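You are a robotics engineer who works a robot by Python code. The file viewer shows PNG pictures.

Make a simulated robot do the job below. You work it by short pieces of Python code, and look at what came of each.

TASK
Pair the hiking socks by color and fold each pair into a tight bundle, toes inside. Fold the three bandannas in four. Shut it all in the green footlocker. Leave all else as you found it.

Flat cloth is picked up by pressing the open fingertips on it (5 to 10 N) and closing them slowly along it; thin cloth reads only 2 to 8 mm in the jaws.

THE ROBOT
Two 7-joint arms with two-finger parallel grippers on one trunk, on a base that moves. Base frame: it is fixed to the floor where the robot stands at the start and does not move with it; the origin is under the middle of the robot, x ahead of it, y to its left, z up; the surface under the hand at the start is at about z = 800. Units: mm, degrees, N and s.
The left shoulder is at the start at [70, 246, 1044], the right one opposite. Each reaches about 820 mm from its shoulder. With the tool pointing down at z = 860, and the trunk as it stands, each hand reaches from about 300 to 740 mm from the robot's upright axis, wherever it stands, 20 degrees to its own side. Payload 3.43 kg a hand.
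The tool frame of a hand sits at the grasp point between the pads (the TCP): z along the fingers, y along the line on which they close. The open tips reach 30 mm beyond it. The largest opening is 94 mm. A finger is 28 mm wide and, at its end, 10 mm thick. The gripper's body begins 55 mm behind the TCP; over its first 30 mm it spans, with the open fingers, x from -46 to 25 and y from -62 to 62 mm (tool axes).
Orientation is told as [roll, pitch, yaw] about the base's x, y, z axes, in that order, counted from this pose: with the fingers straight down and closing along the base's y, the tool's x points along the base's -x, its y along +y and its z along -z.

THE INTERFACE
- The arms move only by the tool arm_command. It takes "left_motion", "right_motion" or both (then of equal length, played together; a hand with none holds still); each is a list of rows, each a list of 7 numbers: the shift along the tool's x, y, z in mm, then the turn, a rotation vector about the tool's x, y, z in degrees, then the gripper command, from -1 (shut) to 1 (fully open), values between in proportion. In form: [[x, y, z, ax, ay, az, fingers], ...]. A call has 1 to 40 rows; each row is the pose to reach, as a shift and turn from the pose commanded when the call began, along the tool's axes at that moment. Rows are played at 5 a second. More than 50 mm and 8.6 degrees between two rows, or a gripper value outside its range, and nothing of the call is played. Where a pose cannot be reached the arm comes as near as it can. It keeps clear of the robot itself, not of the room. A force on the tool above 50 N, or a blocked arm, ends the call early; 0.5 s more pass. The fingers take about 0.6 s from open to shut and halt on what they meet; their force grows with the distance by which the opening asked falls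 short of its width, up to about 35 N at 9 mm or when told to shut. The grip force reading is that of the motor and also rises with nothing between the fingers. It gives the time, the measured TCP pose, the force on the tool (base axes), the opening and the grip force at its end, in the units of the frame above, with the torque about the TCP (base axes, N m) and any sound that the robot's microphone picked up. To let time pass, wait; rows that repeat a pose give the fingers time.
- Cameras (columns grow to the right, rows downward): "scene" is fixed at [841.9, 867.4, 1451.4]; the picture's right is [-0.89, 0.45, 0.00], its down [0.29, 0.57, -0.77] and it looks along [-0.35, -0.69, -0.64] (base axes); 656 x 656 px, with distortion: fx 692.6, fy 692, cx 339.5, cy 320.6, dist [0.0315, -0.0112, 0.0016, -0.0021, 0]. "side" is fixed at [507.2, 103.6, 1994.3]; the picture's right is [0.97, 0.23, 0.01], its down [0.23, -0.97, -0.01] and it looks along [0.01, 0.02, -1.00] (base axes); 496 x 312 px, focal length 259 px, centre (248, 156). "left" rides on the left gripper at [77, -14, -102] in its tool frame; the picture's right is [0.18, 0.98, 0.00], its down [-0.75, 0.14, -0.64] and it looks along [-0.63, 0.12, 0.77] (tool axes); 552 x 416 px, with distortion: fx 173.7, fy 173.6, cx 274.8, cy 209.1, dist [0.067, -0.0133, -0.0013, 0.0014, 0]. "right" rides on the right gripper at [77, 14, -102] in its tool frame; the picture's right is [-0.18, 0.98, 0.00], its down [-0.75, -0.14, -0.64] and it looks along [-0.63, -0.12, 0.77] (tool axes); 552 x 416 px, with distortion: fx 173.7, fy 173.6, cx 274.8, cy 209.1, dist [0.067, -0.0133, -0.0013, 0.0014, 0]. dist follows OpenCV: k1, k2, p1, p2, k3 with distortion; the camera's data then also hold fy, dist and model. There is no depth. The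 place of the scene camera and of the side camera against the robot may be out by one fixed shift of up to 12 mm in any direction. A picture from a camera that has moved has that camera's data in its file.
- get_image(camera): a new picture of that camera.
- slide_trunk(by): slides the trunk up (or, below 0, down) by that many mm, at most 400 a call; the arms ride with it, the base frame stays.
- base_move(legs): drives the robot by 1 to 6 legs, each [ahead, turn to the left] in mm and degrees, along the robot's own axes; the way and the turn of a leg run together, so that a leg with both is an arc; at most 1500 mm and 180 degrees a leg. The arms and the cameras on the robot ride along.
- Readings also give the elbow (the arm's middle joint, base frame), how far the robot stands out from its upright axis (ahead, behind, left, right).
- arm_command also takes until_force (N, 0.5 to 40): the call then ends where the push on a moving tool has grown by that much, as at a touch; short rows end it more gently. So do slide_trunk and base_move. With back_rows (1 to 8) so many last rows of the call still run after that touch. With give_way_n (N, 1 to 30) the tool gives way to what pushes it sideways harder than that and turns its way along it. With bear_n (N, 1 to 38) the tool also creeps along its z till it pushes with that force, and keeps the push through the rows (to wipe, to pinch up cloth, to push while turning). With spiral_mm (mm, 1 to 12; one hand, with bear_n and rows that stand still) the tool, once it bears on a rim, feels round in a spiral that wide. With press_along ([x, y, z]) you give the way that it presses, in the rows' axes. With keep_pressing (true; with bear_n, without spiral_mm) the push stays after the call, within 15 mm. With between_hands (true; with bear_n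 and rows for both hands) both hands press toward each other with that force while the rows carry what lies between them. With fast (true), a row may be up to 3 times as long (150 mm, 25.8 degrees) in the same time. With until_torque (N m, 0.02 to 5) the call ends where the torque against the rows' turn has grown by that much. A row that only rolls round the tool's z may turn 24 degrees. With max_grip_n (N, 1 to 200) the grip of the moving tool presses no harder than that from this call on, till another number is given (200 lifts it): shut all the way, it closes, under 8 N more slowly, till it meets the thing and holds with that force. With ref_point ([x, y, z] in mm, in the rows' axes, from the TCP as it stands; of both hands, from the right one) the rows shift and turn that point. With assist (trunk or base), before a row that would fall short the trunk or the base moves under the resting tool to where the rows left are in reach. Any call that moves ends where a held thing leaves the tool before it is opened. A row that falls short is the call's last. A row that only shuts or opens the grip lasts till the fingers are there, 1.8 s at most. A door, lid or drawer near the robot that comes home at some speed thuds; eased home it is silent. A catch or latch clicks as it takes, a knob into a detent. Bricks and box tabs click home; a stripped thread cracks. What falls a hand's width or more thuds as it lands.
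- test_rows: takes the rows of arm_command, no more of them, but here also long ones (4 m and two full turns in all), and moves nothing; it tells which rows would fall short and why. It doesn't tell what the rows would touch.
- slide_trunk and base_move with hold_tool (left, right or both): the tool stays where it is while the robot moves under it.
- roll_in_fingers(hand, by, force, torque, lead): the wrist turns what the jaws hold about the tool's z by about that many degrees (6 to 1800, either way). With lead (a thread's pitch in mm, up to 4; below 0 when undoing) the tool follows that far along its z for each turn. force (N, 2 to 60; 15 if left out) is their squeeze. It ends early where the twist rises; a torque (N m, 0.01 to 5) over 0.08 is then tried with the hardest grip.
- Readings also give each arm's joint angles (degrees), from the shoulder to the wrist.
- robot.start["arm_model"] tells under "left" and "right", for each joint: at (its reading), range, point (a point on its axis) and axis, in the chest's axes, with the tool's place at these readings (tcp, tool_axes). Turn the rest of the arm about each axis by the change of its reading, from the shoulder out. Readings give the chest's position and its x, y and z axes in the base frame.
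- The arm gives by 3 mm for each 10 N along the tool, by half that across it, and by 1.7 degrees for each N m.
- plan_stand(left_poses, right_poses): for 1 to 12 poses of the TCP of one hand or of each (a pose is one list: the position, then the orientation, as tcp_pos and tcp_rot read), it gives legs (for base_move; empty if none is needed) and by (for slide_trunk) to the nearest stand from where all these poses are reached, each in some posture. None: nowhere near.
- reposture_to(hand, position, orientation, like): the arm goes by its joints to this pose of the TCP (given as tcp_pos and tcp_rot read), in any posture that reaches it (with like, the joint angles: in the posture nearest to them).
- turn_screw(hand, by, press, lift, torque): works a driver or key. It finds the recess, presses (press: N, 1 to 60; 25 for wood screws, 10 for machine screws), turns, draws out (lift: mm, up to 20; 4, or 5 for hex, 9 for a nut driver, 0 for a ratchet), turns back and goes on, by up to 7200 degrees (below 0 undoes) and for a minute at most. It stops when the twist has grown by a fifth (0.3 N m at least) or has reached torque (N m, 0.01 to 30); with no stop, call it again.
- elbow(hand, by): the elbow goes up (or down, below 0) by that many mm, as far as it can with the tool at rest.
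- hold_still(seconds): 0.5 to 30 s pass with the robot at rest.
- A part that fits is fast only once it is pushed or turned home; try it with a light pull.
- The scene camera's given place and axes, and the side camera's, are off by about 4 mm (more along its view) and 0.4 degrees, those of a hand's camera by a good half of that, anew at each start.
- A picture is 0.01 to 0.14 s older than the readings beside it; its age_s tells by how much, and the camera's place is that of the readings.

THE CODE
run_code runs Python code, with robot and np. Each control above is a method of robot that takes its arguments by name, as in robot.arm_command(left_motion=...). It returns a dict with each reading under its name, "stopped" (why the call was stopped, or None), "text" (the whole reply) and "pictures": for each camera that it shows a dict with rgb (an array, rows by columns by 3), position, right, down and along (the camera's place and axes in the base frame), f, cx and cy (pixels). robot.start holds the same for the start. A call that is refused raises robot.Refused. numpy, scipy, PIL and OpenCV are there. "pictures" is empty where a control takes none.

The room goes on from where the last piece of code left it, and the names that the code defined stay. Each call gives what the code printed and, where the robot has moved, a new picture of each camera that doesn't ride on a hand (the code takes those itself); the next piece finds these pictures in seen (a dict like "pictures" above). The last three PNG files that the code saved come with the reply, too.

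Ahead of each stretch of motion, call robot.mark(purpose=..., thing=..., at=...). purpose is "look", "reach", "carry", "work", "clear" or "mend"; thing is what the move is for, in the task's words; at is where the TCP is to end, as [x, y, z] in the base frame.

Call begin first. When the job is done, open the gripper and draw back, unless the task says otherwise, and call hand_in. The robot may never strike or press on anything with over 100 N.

Request:
begin()

```text
The code runs in /workdir/runs/start0.
time_s: 0.0
left_tcp_pos: [320.4, 472.0, 972.3]
left_tcp_rot: [0.1, -0.2, -0.1]
left_wrist_force: [0.0, 0.0, 0.0]
left_ft_torque: [0.0, 0.0, 0.0]
left_grip_width: 94.0
left_gripper_force: 0.1
left_joint angles: [159.0, -14.5, -54.6, 122.0, 49.2, -70.8, -47.8]
left_elbow: [189.0, 197.0, 1305.0]
right_tcp_pos: [480.0, 93.1, 1042.0]
right_tcp_rot: [0.0, 0.0, 0.0]
right_wrist_force: [0.0, 0.0, 0.0]
right_ft_torque: [0.0, 0.0, 0.0]
right_grip_width: 94.0
right_gripper_force: 0.1
right_joint angles: [118.9, -3.5, 83.8, 62.7, 79.1, 118.8, -154.0]
right_elbow: [323.0, -199.0, 1180.0]
trunk travel left (down, up): [-624.0, 216.0]
robot x, y, heading: [1.4, -3.3, -0.1]
stands out: [540.0, 270.0, 530.0, 310.0]
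chest position: [0.1, 0.1, 1044.2]
chest axes: [[1.0, 0.0, -0.0002], [0.0, 1.0, -0.0001], [0.0002, 0.0001, 1.0]]
at 0 s; pictures: scene, side
```

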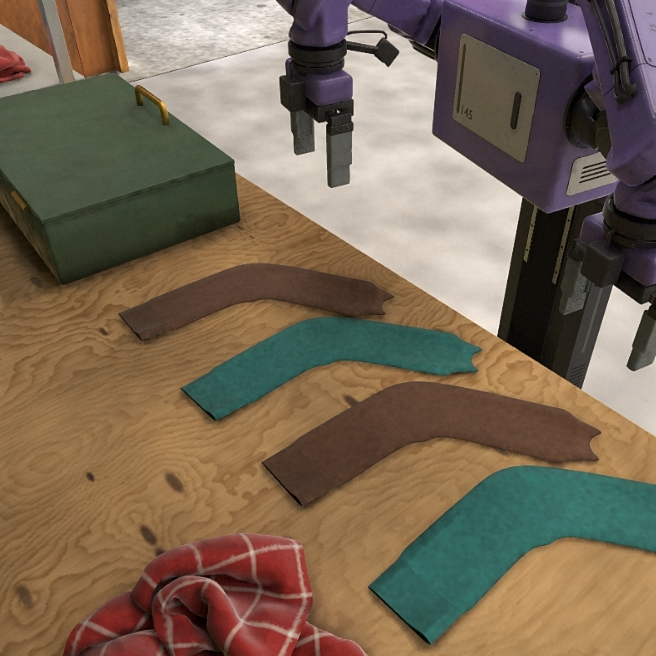

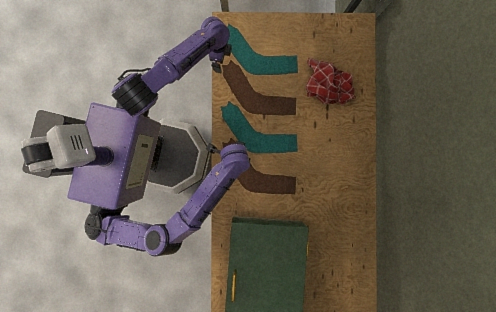

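```python
from PIL import Image
import cv2, json
print(robot.start.keys())
print(robot.start['text'])
print(robot.start['arm_model'])
def save(p,name,scale=1):
    im=Image.fromarray(p['rgb'])
    if scale!=1: im=im.resize((int(im.width*scale),int(im.height*scale)),Image.LANCZOS)
    im.save(name)
P={}
for c in ['scene','side','left','right']:
    r=robot.get_image(camera=c)
    P[c]=r['pictures'][c]
    print(c,{k:v for k,v in P[c].items() if k!='rgb'})
save(P['side'],'side.png',3);save(P['left'],'left.png',2);save(P['right'],'right.png',2)
```

```text
dict_keys(['stopped', 'text', 'time_s', 'left_tcp_pos', 'left_tcp_rot', 'left_wrist_force', 'left_ft_torque', 'left_grip_width', 'left_gripper_force', 'left_joint angles', 'left_elbow', 'right_tcp_pos', 'right_tcp_rot', 'right_wrist_force', 'right_ft_torque', 'right_grip_width', 'right_gripper_force', 'right_joint angles', 'right_elbow', 'trunk travel left (down, up)', 'robot x, y, heading', 'stands out', 'chest position', 'chest axes', 'pictures', 'arm_model'])
time_s: 0.0
left_tcp_pos: [320.4, 472.0, 972.3]
left_tcp_rot: [0.1, -0.2, -0.1]
left_wrist_force: [0.0, 0.0, 0.0]
left_ft_torque: [0.0, 0.0, 0.0]
left_grip_width: 94.0
left_gripper_force: 0.1
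left_joint angles: [159.0, -14.5, -54.6, 122.0, 49.2, -70.8, -47.8]
left_elbow: [189.0, 197.0, 1305.0]
right_tcp_pos: [480.0, 93.1, 1042.0]
right_tcp_rot: [0.0, 0.0, 0.0]
right_wrist_force: [0.0, 0.0, 0.0]
right_ft_torque: [0.0, 0.0, 0.0]
right_grip_width: 94.0
right_gripper_force: 0.1
right_joint angles: [118.9, -3.5, 83.8, 62.7, 79.1, 118.8, -154.0]
right_elbow: [323.0, -199.0, 1180.0]
trunk travel left (down, up): [-624.0, 216.0]
robot x, y, heading: [1.4, -3.3, -0.1]
stands out: [540.0, 270.0, 530.0, 310.0]
chest position: [0.1, 0.1, 1044.2]
chest axes: [[1.0, 0.0, -0.0002], [0.0, 1.0, -0.0001], [0.0002, 0.0001, 1.0]]
{'left': {'at': [158.98, -14.48, -54.58, 122.04, 49.17, -70.78, -47.81], 'range': [[-66.0, 170.0], [-23.0, 147.0], [-147.0, 147.0], [2.0, 144.0], [-164.0, 164.0], [-164.0, 164.0], [-172.0, 172.0]], 'point': [[69.8, 176.9, 0.1], [69.8, 246.1, 0.1], [100.0, 224.4, 78.6], [188.6, 197.1, 261.3], [243.0, 289.0, 230.8], [319.5, 471.3, 118.4], [319.7, 471.5, 63.4]], 'axis': [[0.0, -1.0, -0.0001], [-0.9335, 0.0, 0.3585], [-0.3472, 0.2501, -0.9038], [-0.7088, 0.5611, 0.4275], [-0.3364, -0.8016, 0.4943], [0.6393, -0.5833, 0.5011], [-0.0033, -0.0021, 1.0]], 'slides': [False, False, False, False, False, False, False], 'tcp': [320.1, 471.7, -71.6], 'tool_axes': [[-1.0, 0.0011, -0.0033], [0.0011, 1.0, 0.0021], [0.0033, 0.0021, -1.0]]}, 'right': {'at': [118.95, -3.47, 83.77, 62.67, 79.09, 118.84, -154.04], 'range': [[-66.0, 170.0], [-23.0, 147.0], [-147.0, 147.0], [2.0, 144.0], [-164.0, 164.0], [-164.0, 164.0], [-172.0, 172.0]], 'point': [[69.8, -177.2, 0.1], [69.8, -246.4, 0.0], [145.7, -241.2, 42.0], [322.7, -199.5, 136.3], [388.6, -114.1, 162.7], [479.8, 92.7, 188.1], [479.8, 92.7, 133.1]], 'axis': [[0.0, -1.0, -0.0001], [0.4841, 0.0001, -0.875], [0.8734, 0.0604, 0.4833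], [-0.487, 0.1082, 0.8667], [0.4009, 0.9093, 0.1118], [-0.3794, 0.7788, -0.4996], [-0.0005, 0.0005, -1.0]], 'slides': [False, False, False, False, False, False, False], 'tcp': [479.7, 92.8, -1.9], 'tool_axes': [[-1.0, -0.0001, 0.0005], [-0.0001, 1.0, 0.0005], [-0.0005, 0.0005, -1.0]]}}
scene {'position': array([ 841.9,  867.4, 1451.4]), 'right': array([-0.8933,  0.4495,  0.    ]), 'down': array([ 0.2877,  0.5719, -0.7682]), 'along': array([-0.3453, -0.6863, -0.6402]), 'f': 692.6, 'cx': 339.5, 'cy': 320.6, 'fy': 692.0, 'dist': array([ 0.0315, -0.0112,  0.0016, -0.0021,  0.    ]), 'model': 'radial', 'age_s': 0.057}
side {'position': array([ 507.2,  103.6, 1994.3]), 'right': array([0.9722, 0.2338, 0.0116]), 'down': array([ 0.234 , -0.9722, -0.0128]), 'along': array([ 0.0083,  0.0151, -0.9999]), 'f': 258.9, 'cx': 248.0, 'cy': 156.0, 'age_s': 0.101}
left {'position': array([ 243.1,  457.4, 1073.3]), 'right': array([-0.1825,  0.9832,  0.0033]), 'down': array([0.7516, 0.1373, 0.6452]), 'along': array([ 0.634 ,  0.1202, -0.764 ]), 'f': 173.7, 'cx': 274.8, 'cy': 209.1, 'fy': 173.6, 'dist': array([ 0.067 , -0.0133, -0.0013,  0.0014,  0.    ]), 'model': 'radial', 'age_s': 0.036}
right {'position': array([ 403.2,  107.4, 1144.7]), 'right': array([0.1843, 0.9828, 0.0024]), 'down': array([ 0.7537, -0.143 ,  0.6414]), 'along': array([ 0.6307, -0.1164, -0.7672]), 'f': 173.7, 'cx': 274.8, 'cy': 209.1, 'fy': 173.6, 'dist': array([ 0.067 , -0.0133, -0.0013,  0.0014,  0.    ]), 'model': 'radial', 'age_s': 0.015}
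at 0 s; pictures: side.png, left.png, right.png
```

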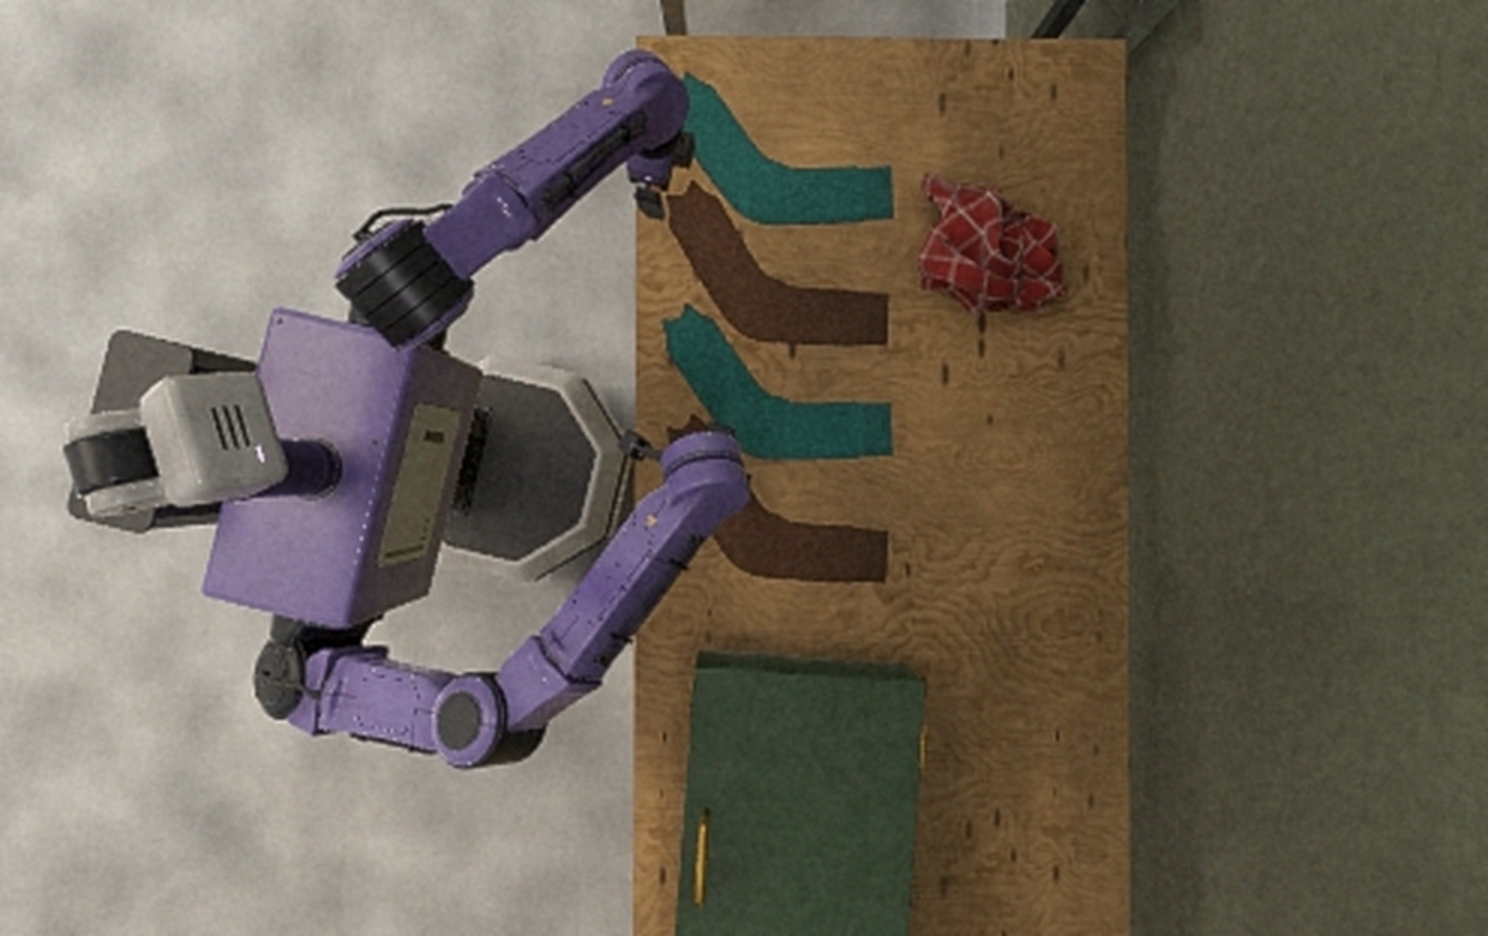

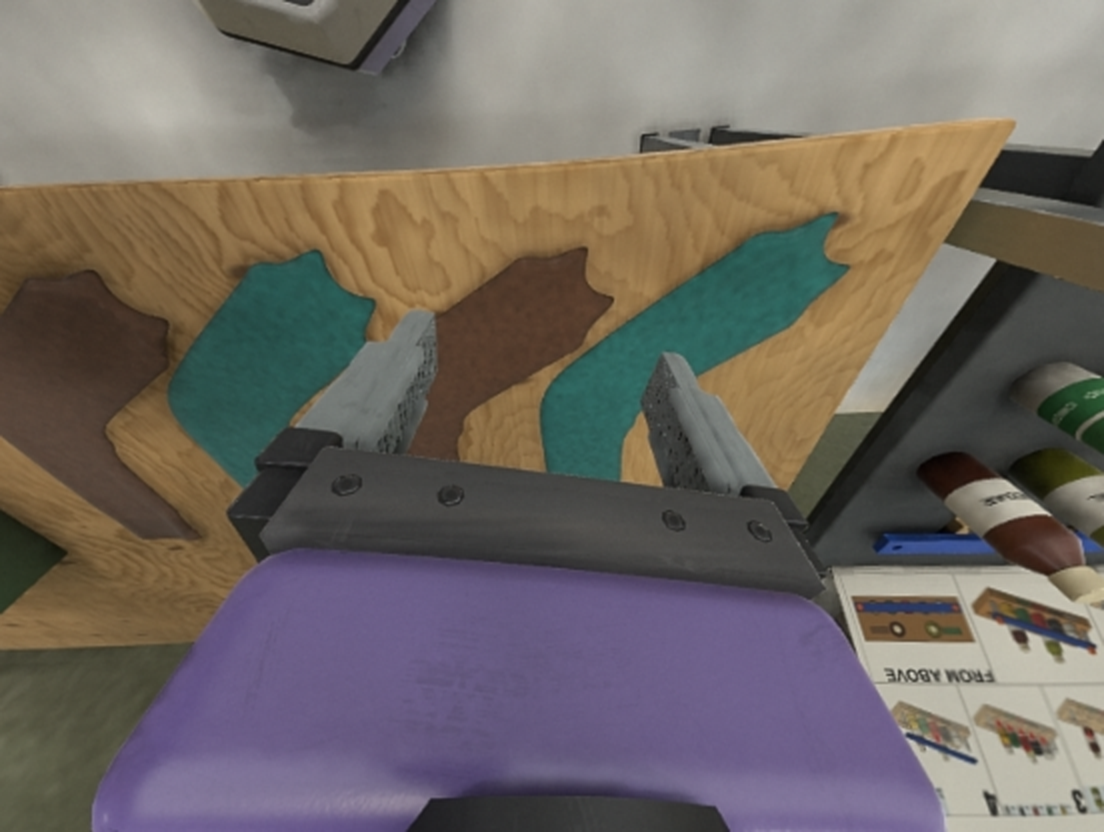

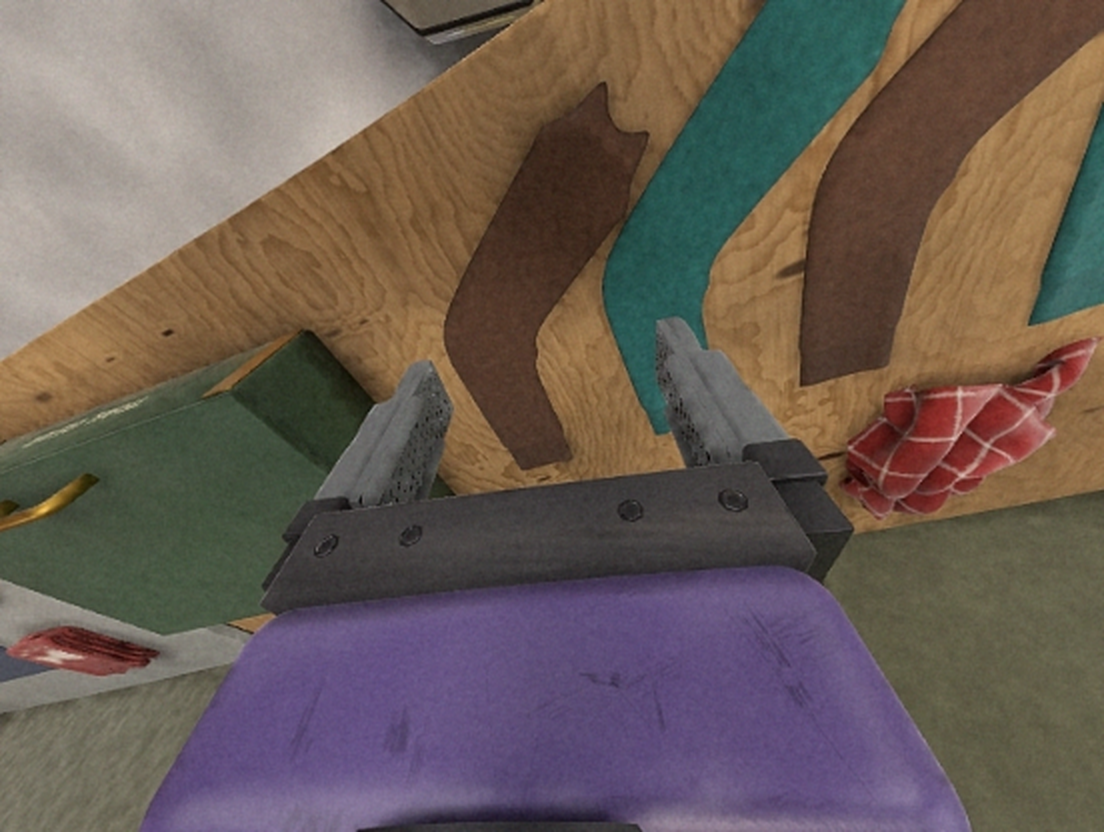

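```python
from scipy.spatial.transform import Rotation as R
def ray(p,u,v):
    fy=p.get('fy',p['f'])
    K=np.array([[p['f'],0,p['cx']],[0,fy,p['cy']],[0,0,1.]])
    d=p.get('dist',np.zeros(5))
    xy=cv2.undistortPointsIter(np.array([[[u,v]]],float),K,np.array(d,float),None,None,(3,100,1e-9))[0,0]
    return p['right']*xy[0]+p['down']*xy[1]+p['along']
def hit(p,u,v,z=800):
    d=ray(p,u,v); t=(z-p['position'][2])/d[2]
    return p['position']+t*d
def proj(p,X):
    X=np.asarray(X,float); D=X-p['position']
    zc=D@p['along']; x=(D@p['right'])/zc; y=(D@p['down'])/zc
    d=p.get('dist',np.zeros(5)); r2=x*x+y*y
    k=1+d[0]*r2+d[1]*r2**2+d[4]*r2**3
    xd=x*k+2*d[2]*x*y+d[3]*(r2+2*x*x); yd=y*k+d[2]*(r2+2*y*y)+2*d[3]*x*y
    u=p['f']*xd+p['cx']; v=p.get('fy',p['f'])*yd+p['cy']
    bad=(zc<=0)|(r2>4.6)
    return np.where(bad,-1e4,u),np.where(bad,-1e4,v)
def tri(obs):
    A=np.zeros((3,3));b=np.zeros(3)
    for p,u,v in obs:
        d=ray(p,u,v);d/=np.linalg.norm(d);M=np.eye(3)-np.outer(d,d);A+=M;b+=M@p['position']
    X=np.linalg.solve(A,b)
    res=[]
    for p,u,v in obs:
        d=ray(p,u,v);d/=np.linalg.norm(d);res.append(round(float(np.linalg.norm(np.cross(X-p['position'],d))),1))
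    return X.round(1),res
def ortho(p,x0,x1,y0,y1,z=800,s=1.0,grid=50,name=None):
    # picture: up = +x, left = +y
    xs=np.arange(x1,x0,-1/s);ys=np.arange(y1,y0,-1/s)
    XX,YY=np.meshgrid(xs,ys,indexing='ij')
    u,v=proj(p,np.stack([XX,YY,np.full_like(XX,z)],-1))
    im=cv2.remap(p['rgb'],u.astype(np.float32),v.astype(np.float32),cv2.INTER_CUBIC)
    im=np.ascontiguousarray(im)
    if grid:
        ov=im.copy()
        for x in np.arange(np.ceil(x0/grid)*grid,x1,grid):
            r=int((x1-x)*s);cv2.line(ov,(0,r),(im.shape[1],r),(255,255,255),1)
        for y in np.arange(np.ceil(y0/grid)*grid,y1,grid):
            c=int((y1-y)*s);cv2.line(ov,(c,0),(c,im.shape[0]),(255,255,255),1)
        im=cv2.addWeighted(ov,0.25,im,0.75,0)
        for x in np.arange(np.ceil(x0/grid)*grid,x1,grid):
            r=int((x1-x)*s);cv2.putText(im,str(int(x)),(2,r-2),0,0.4,(255,255,0),1)
        for y in np.arange(np.ceil(y0/grid)*grid,y1,grid):
            c=int((y1-y)*s);cv2.putText(im,str(int(y)),(c+2,12),0,0.4,(255,255,0),1)
    if name: Image.fromarray(im).save(name)
    return im
save(P['scene'],'scene.png',2)
Image.fromarray(P['right']['rgb'][230:416,0:200]).resize((1200,1116),Image.LANCZOS).save('r2.png')
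ortho(P['scene'],200,1000,-300,800,s=1.2,name='o.png');
```

```text
at 0 s; pictures: scene.png, r2.png, o.png
```

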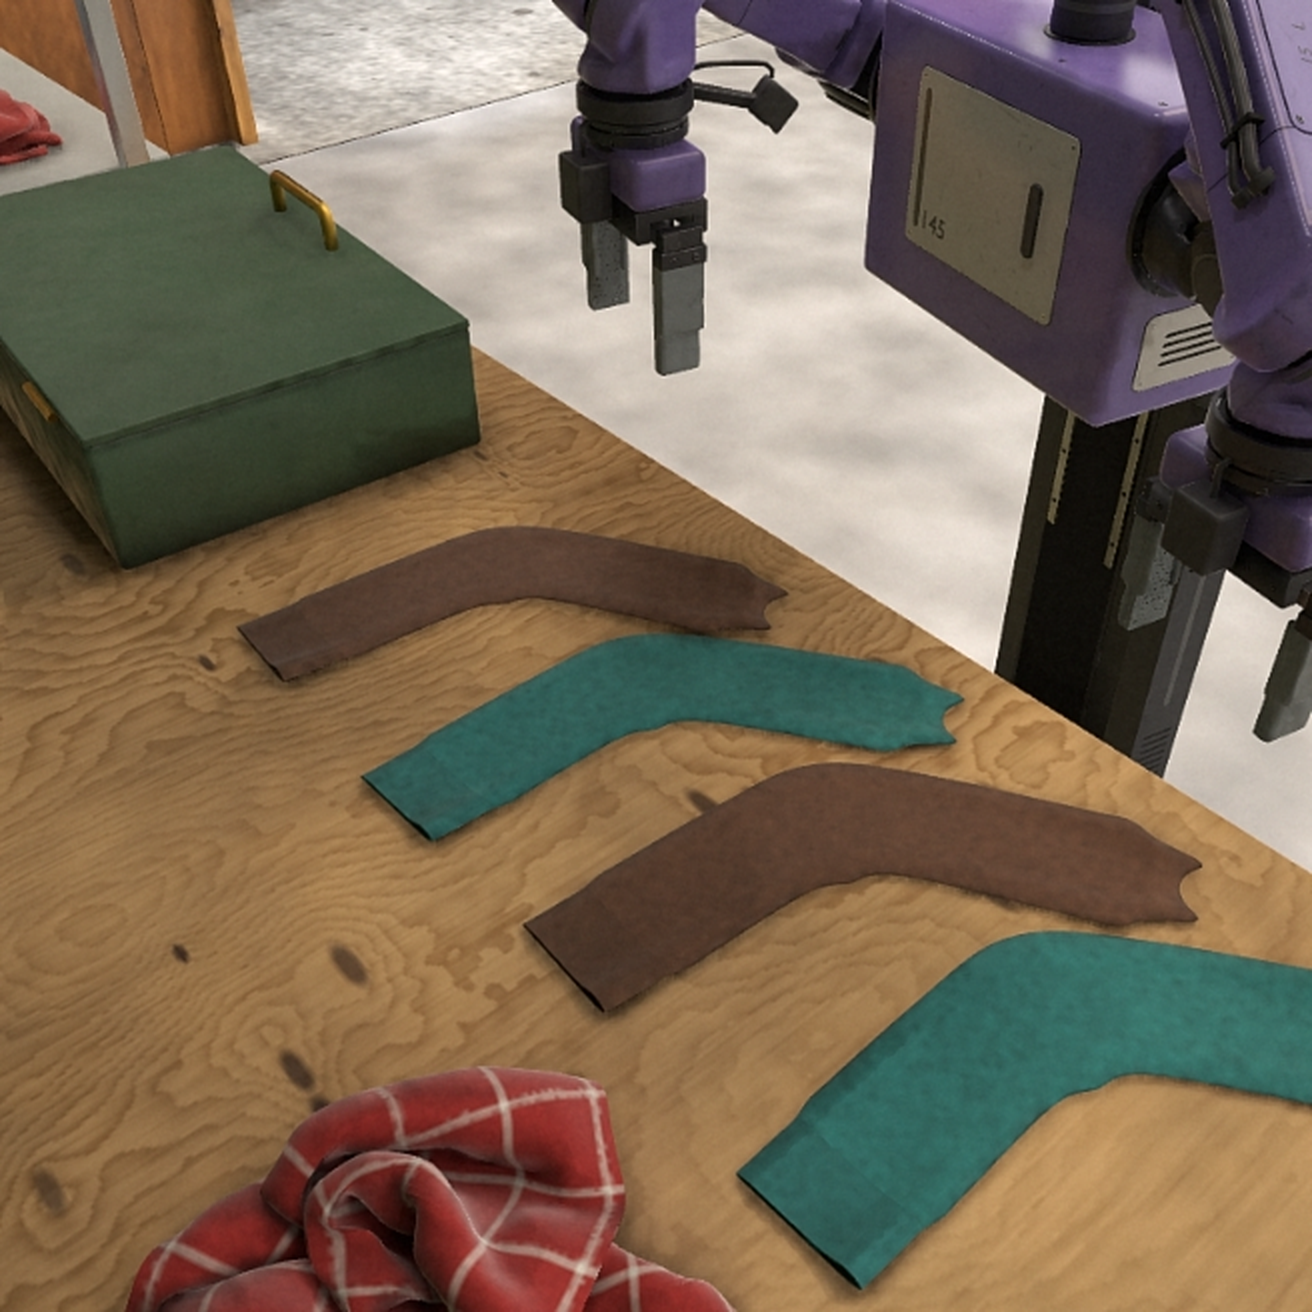

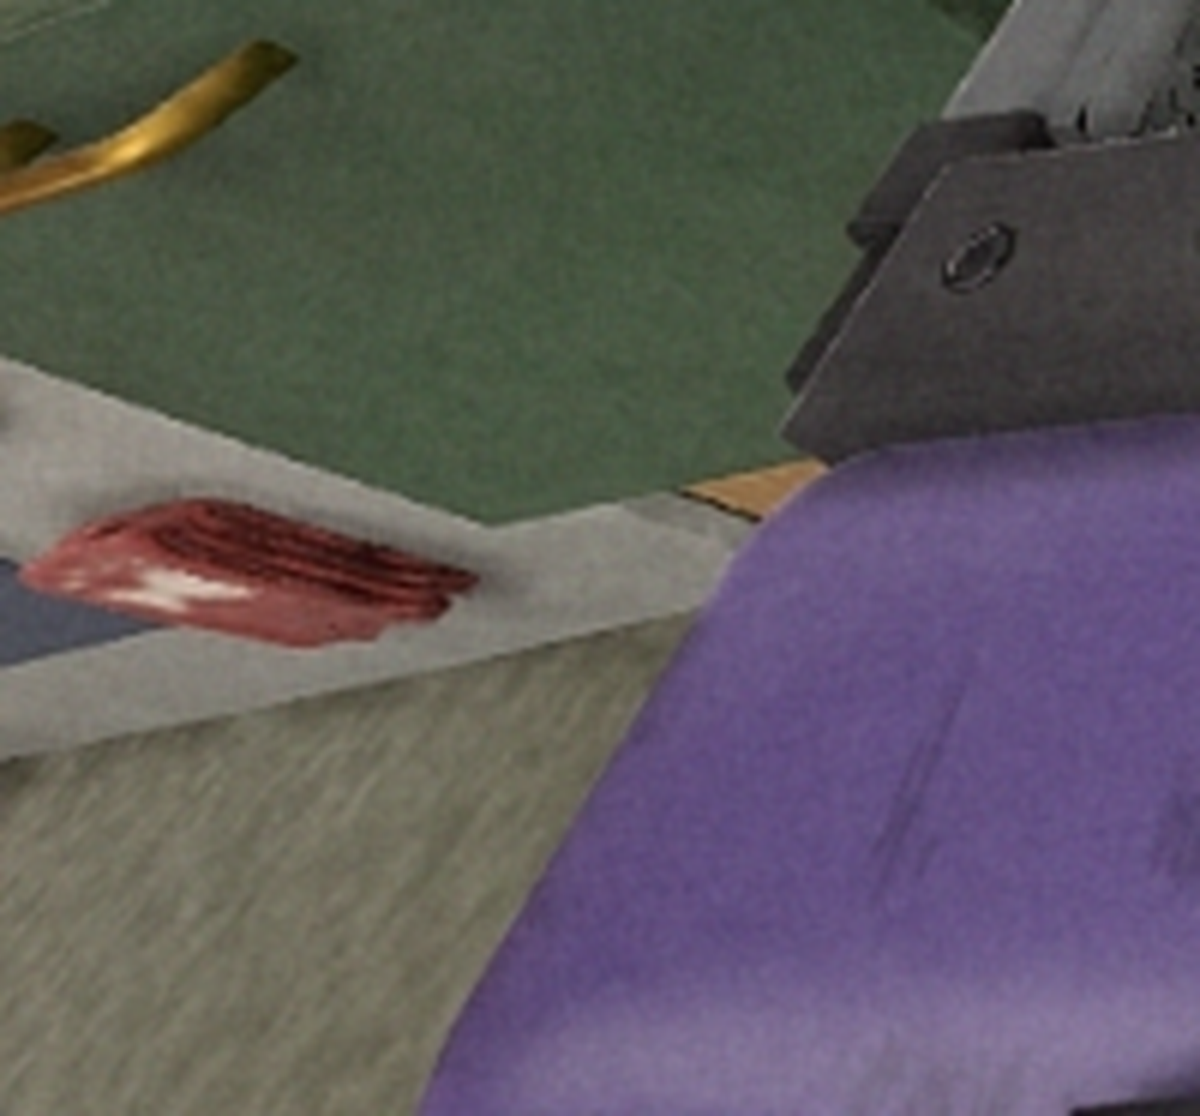

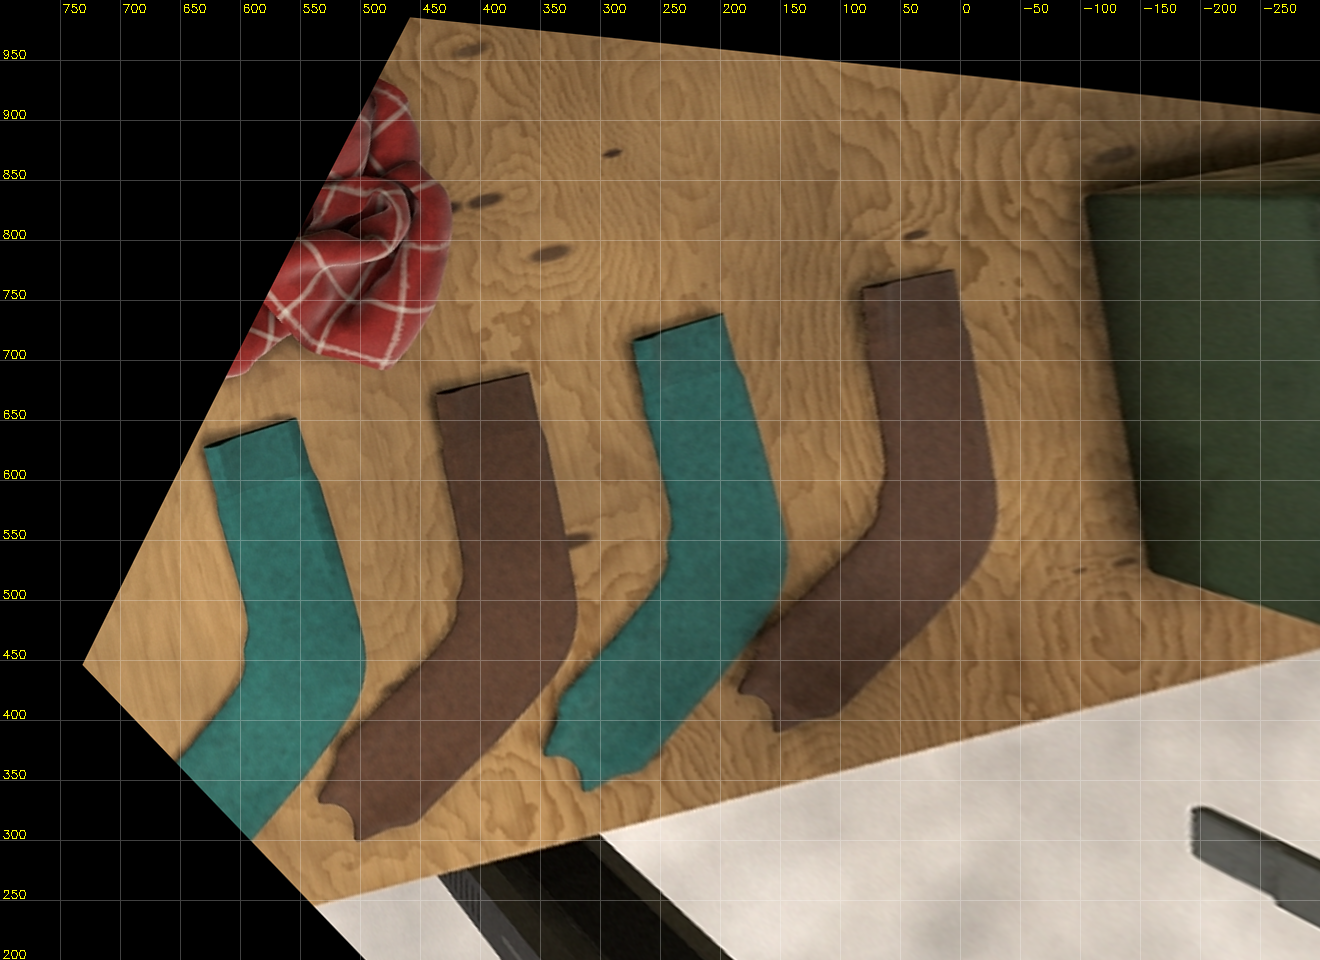

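```python
ortho(P['side'],-400,1300,-700,900,s=0.8,grid=100,name='o1.png');
ortho(P['right'],0,1800,-2200,600,s=0.5,grid=100,name='o2.png');
ortho(P['scene'],-400,1200,-2200,0,s=0.6,grid=100,name='o3.png');
```

```text
at 0 s; pictures: o1.png, o2.png, o3.png
```

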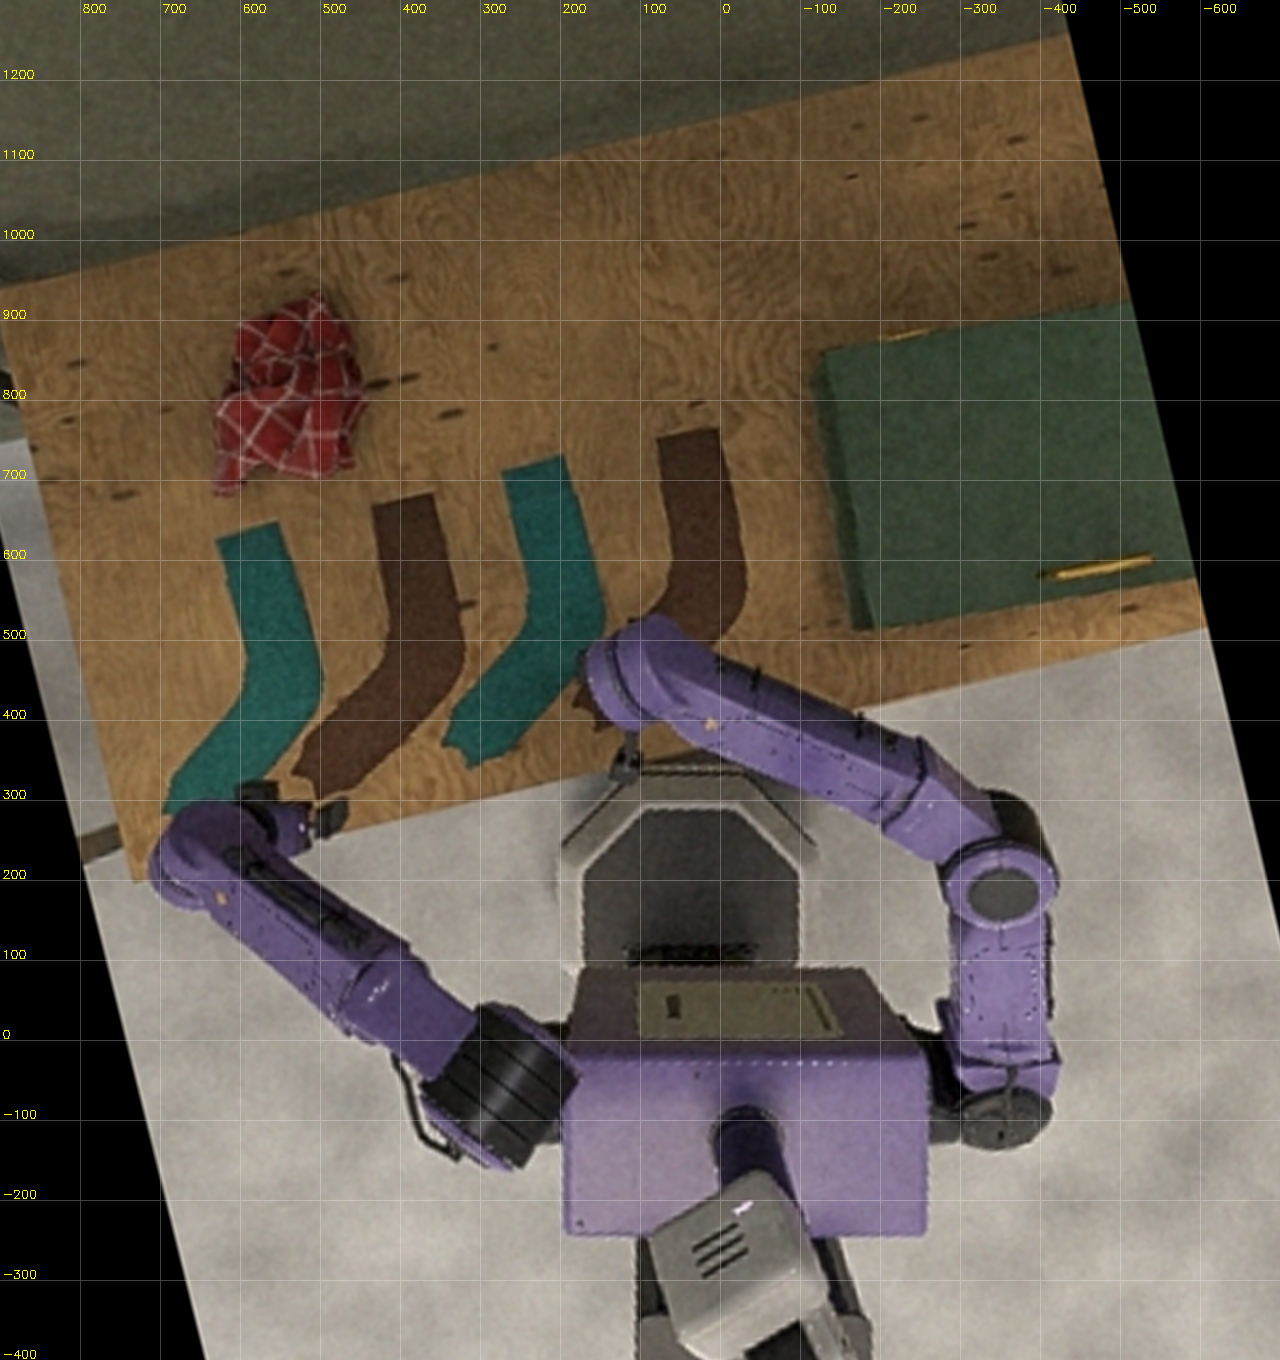

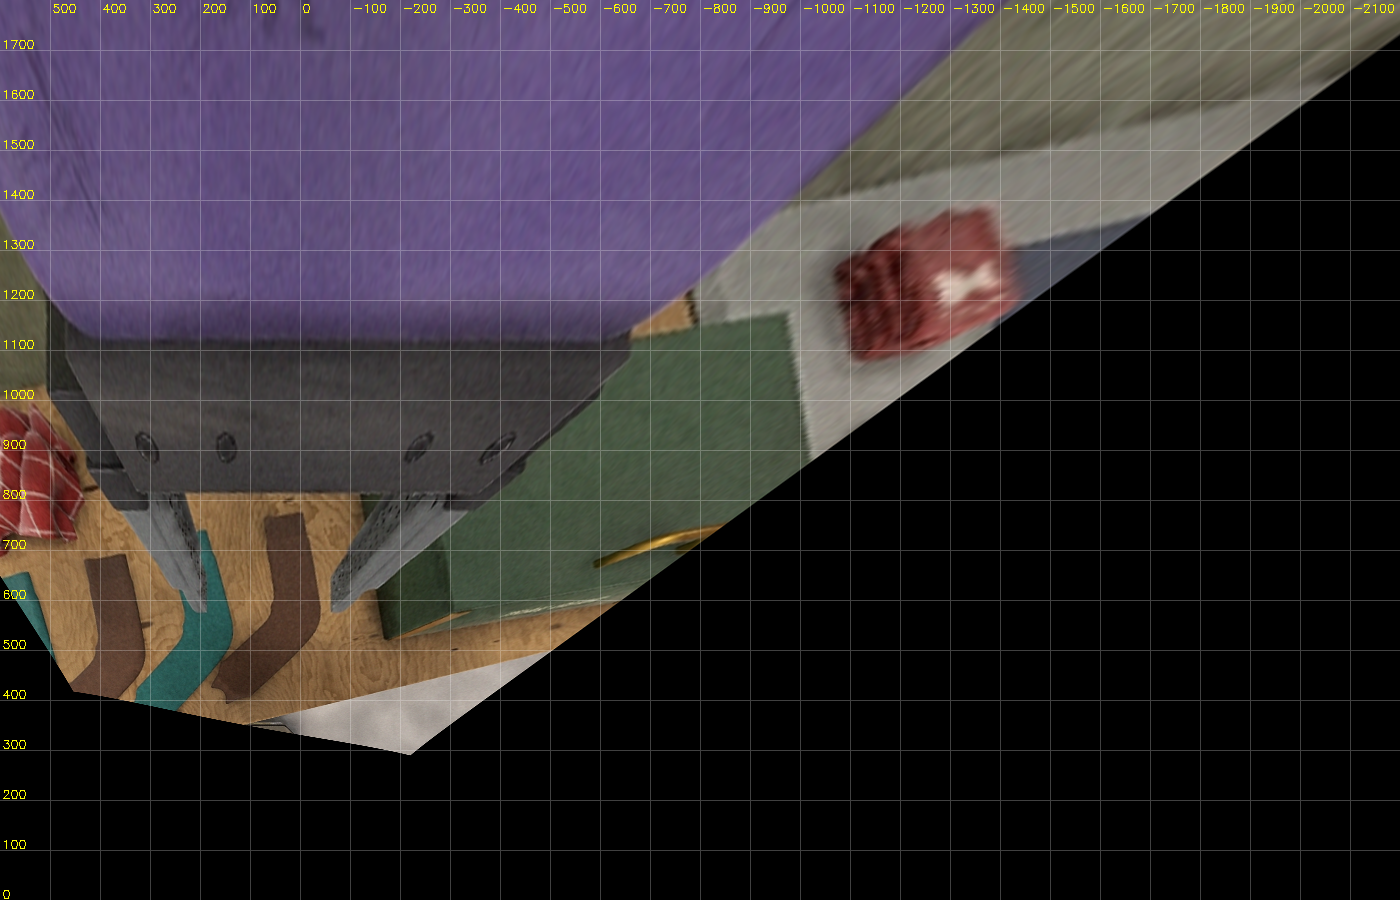

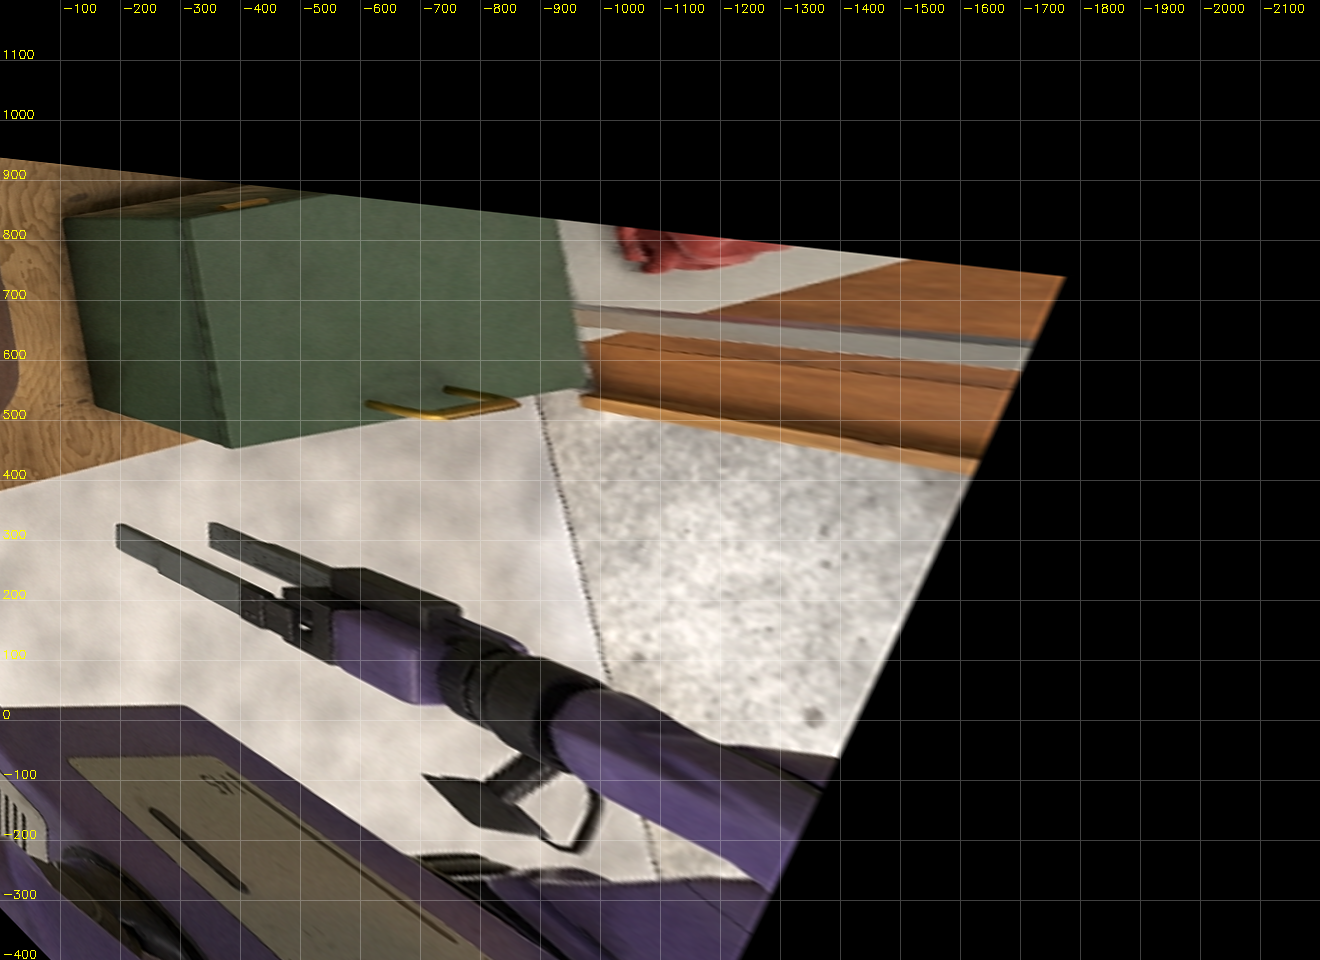

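```python
# landmarks (pixel = enlarged/scale - 0.5 offsets)
S=P['scene'];Rr=P['right'];L=P['left'];Sd=P['side']
def px(u,v,k): return ((u+0.5)/k-0.5,(v+0.5)/k-0.5)
lm={
'B2cuffR':[(S,*px(238,627,2)),(Rr,*px(523,469,2)),(Sd,*px(885,581,3))],
'B2cuffL':[(S,*px(285,680,2)),(Rr,*px(571,459,2)),(Sd,*px(887,531,3))],
'B2toeR':[(S,*px(788,594,2)),(Rr,*px(605,82,2)),(L,*px(95,270,2))],
'B2toeL':[(S,*px(770,628,2)),(Rr,*px(649,132,2)),(L,*px(167,321,2))],
'T2cuffR':[(S,*px(361,776,2)),(Rr,*px(655,434,2)),(Sd,*px(892,454,3))],
'B1cuffR':[(S,*px(524,924,2)),(Rr,*px(801,385,2)),(Sd,*px(887,344,3))],
'B1cuffL':[(S,*px(604,1012,2)),(Rr,*px(889,366,2)),(Sd,*px(888,294,3))],
'T1cuffR':[(S,*px(738,1173,2)),(Rr,*px(1029,325,2)),(Sd,*px(893,217,3))],
'T2toeR':[(S,*px(963,699,2)),(L,*px(320,251,2)),(Sd,*px(665,321,3))],
'T2toeL':[(S,*px(955,742,2)),(L,*px(375,300,2)),(Sd,*px(688,304,3))],
'B1toeR':[(S,*px(1202,864,2)),(L,*px(586,247,2))],
'B1toeL':[(S,*px(1197,919,2)),(L,*px(613,299,2)),(Sd,*px(695,180,3))],
'boxFL':[(S,*px(480,441,2)),(Rr,*px(304,331,2))],
}
for k,o in lm.items():
    print(k,tri(o),[hit(*a,z=803).round(0)[:2] for a in o])
print('T1 toes',hit(L,*px(837,212,2),803),hit(L,*px(850,265,2),803))
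print('box top FL',tri([(S,*px(468,320,2)),(Sd,*px(695,667,3)),(Rr,*px(205,398,2))]))
print('box top BL',tri([(S,*px(86,441,2)),(Sd,*px(923,680,3))]))
print('box BL bottom',hit(S,*px(124,568,2)))
print('edge',hit(S,*px(475,346,2)),hit(S,*px(1311,868,2)),hit(L,*px(1015,121,2)),hit(L,*px(2,187,2)))
# finger tips in scene
for h in ['left','right']:
    p=np.array(robot.start[h+'_tcp_pos'])
    for dy in (-57,-47,47,57):
        print(h,dy,[np.round(np.array(proj(S,p+[dx,dy,-30]))*2+0.5,1) for dx in (-14,14)])
```

```text
B2cuffR (array([771.6,   1.8, 798.3]), [3.3, 4.4, 5.0]) [array([775.,  11.]), array([771.,  -1.]), array([766.,   5.])]
B2cuffL (array([757.1,  76.7, 801.2]), [4.2, 7.7, 6.1]) [array([759.,  85.]), array([763.,  71.]), array([751.,  80.])]
B2toeR (array([392.1, 151.1, 797.7]), [3.6, 2.9, 1.3]) [array([393., 159.]), array([394., 148.]), array([390., 157.])]
B2toeL (array([424.8, 181.4, 798.4]), [3.3, 2.6, 1.4]) [array([425., 188.]), array([426., 178.]), array([423., 186.])]
T2cuffR (array([737. , 193.1, 797.2]), [2.1, 6.2, 6.1]) [array([739., 201.]), array([736., 187.]), array([731., 197.])]
B1cuffR (array([688.9, 357.3, 797.7]), [0.9, 5.9, 5.1]) [array([690., 362.]), array([688., 349.]), array([685., 360.])]
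B1cuffL (array([673.4, 435.1, 801.8]), [2.9, 7.0, 4.9]) [array([673., 439.]), array([680., 432.]), array([668., 436.])]
T1cuffR (array([652.6, 552.1, 798.2]), [2.2, 7.1, 4.8]) [array([652., 555.]), array([654., 541.]), array([648., 553.])]
T2toeR (array([344. , 314.2, 803. ]), [2.2, 1.8, 0.6]) [array([344., 317.]), array([345., 312.]), array([344., 314.])]
T2toeL (array([372.8, 346.9, 802.7]), [2.0, 2.6, 0.9]) [array([374., 350.]), array([373., 344.]), array([373., 348.])]
B1toeR (array([303.5, 500.3, 801.5]), [5.1, 5.1]) [array([302., 505.]), array([306., 496.])]
B1toeL (array([337.1, 532.9, 802.8]), [4.3, 6.9, 3.5]) [array([335., 536.]), array([338., 526.]), array([338., 536.])]
boxFL (array([ 521.3, -175.2,  794. ]), [4.0, 4.0]) [array([ 525., -155.]), array([ 521., -172.])]
T1 toes [259.38754323 652.42847236 803.        ] [287.18674943 684.95581809 803.        ]
box top FL (array([ 516.1, -166.3,  920.6]), [8.2, 5.7, 10.1])
box top BL (array([ 830.6, -108.9,  911.2]), [4.3, 4.3])
box BL bottom [ 836.57000759 -106.07675317  800.        ]
edge [ 465.55984604 -328.5130622   800.        ] [242.21598156 535.72975502 800.        ] [204.15124741 720.41347093 800.        ] [346.19143038 128.67546756 800.        ]
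left -57 [array([1143.9,  605.3]), array([1106.5,  618.6])]
left -47 [array([1155.5,  614.7]), array([1118. ,  628.3])]
left 47 [array([1275.6,  712.1]), array([1236.2,  728. ])]
left 57 [array([1289.6,  723.5]), array([1250. ,  739.7])]
right -57 [array([625.8, 294.5]), array([589.6, 302.5])]
right -47 [array([631.8, 300.2]), array([595.4, 308.3])]
right 47 [array([692.9, 358. ]), array([654.5, 367.3])]
right 57 [array([699.9, 364.6]), array([661.3, 374.1])]
at 0 s; pictures: none, as the robot has not moved
```

```python
R0=np.diag([-1.,1,-1])
def rot(rpy): return R.from_euler('xyz',rpy,degrees=True).as_matrix()@R0
def rpy(M): return R.from_matrix(M@R0.T).as_euler('xyz',degrees=True)
def overlay(p,pts,k=4,box=None):
    im=cv2.resize(p['rgb'],None,fx=k,fy=k,interpolation=cv2.INTER_CUBIC)
    for X in pts:
        u,v=proj(p,X); cv2.circle(im,(int(round((u+.5)*k-.5)),int(round((v+.5)*k-.5))),2,(255,255,0),-1)
    if box: im=im[box[1]*k:box[3]*k,box[0]*k:box[2]*k]
    return im
def tips(h,st):
    p=np.array(st[h+'_tcp_pos']);M=rot(st[h+'_tcp_rot']);w=st[h+'_grip_width']/2
    return [p+M@np.array([dx,dy,30]) for dx in (-14,14) for dy in (-w-10,-w,w,w+10)]
a=overlay(S,tips('right',robot.start),6,(270,110,380,210)); b=overlay(S,tips('left',robot.start),6,(546,280,656,380))
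Image.fromarray(np.hstack([a,b])).save('a.png')
a=overlay(Rr,tips('right',robot.start),4,(180,130,400,260)); b=overlay(L,tips('left',robot.start),4,(160,130,380,260))
Image.fromarray(np.vstack([a,b])).save('b.png')
```

```text
at 0 s; pictures: a.png, b.png
```

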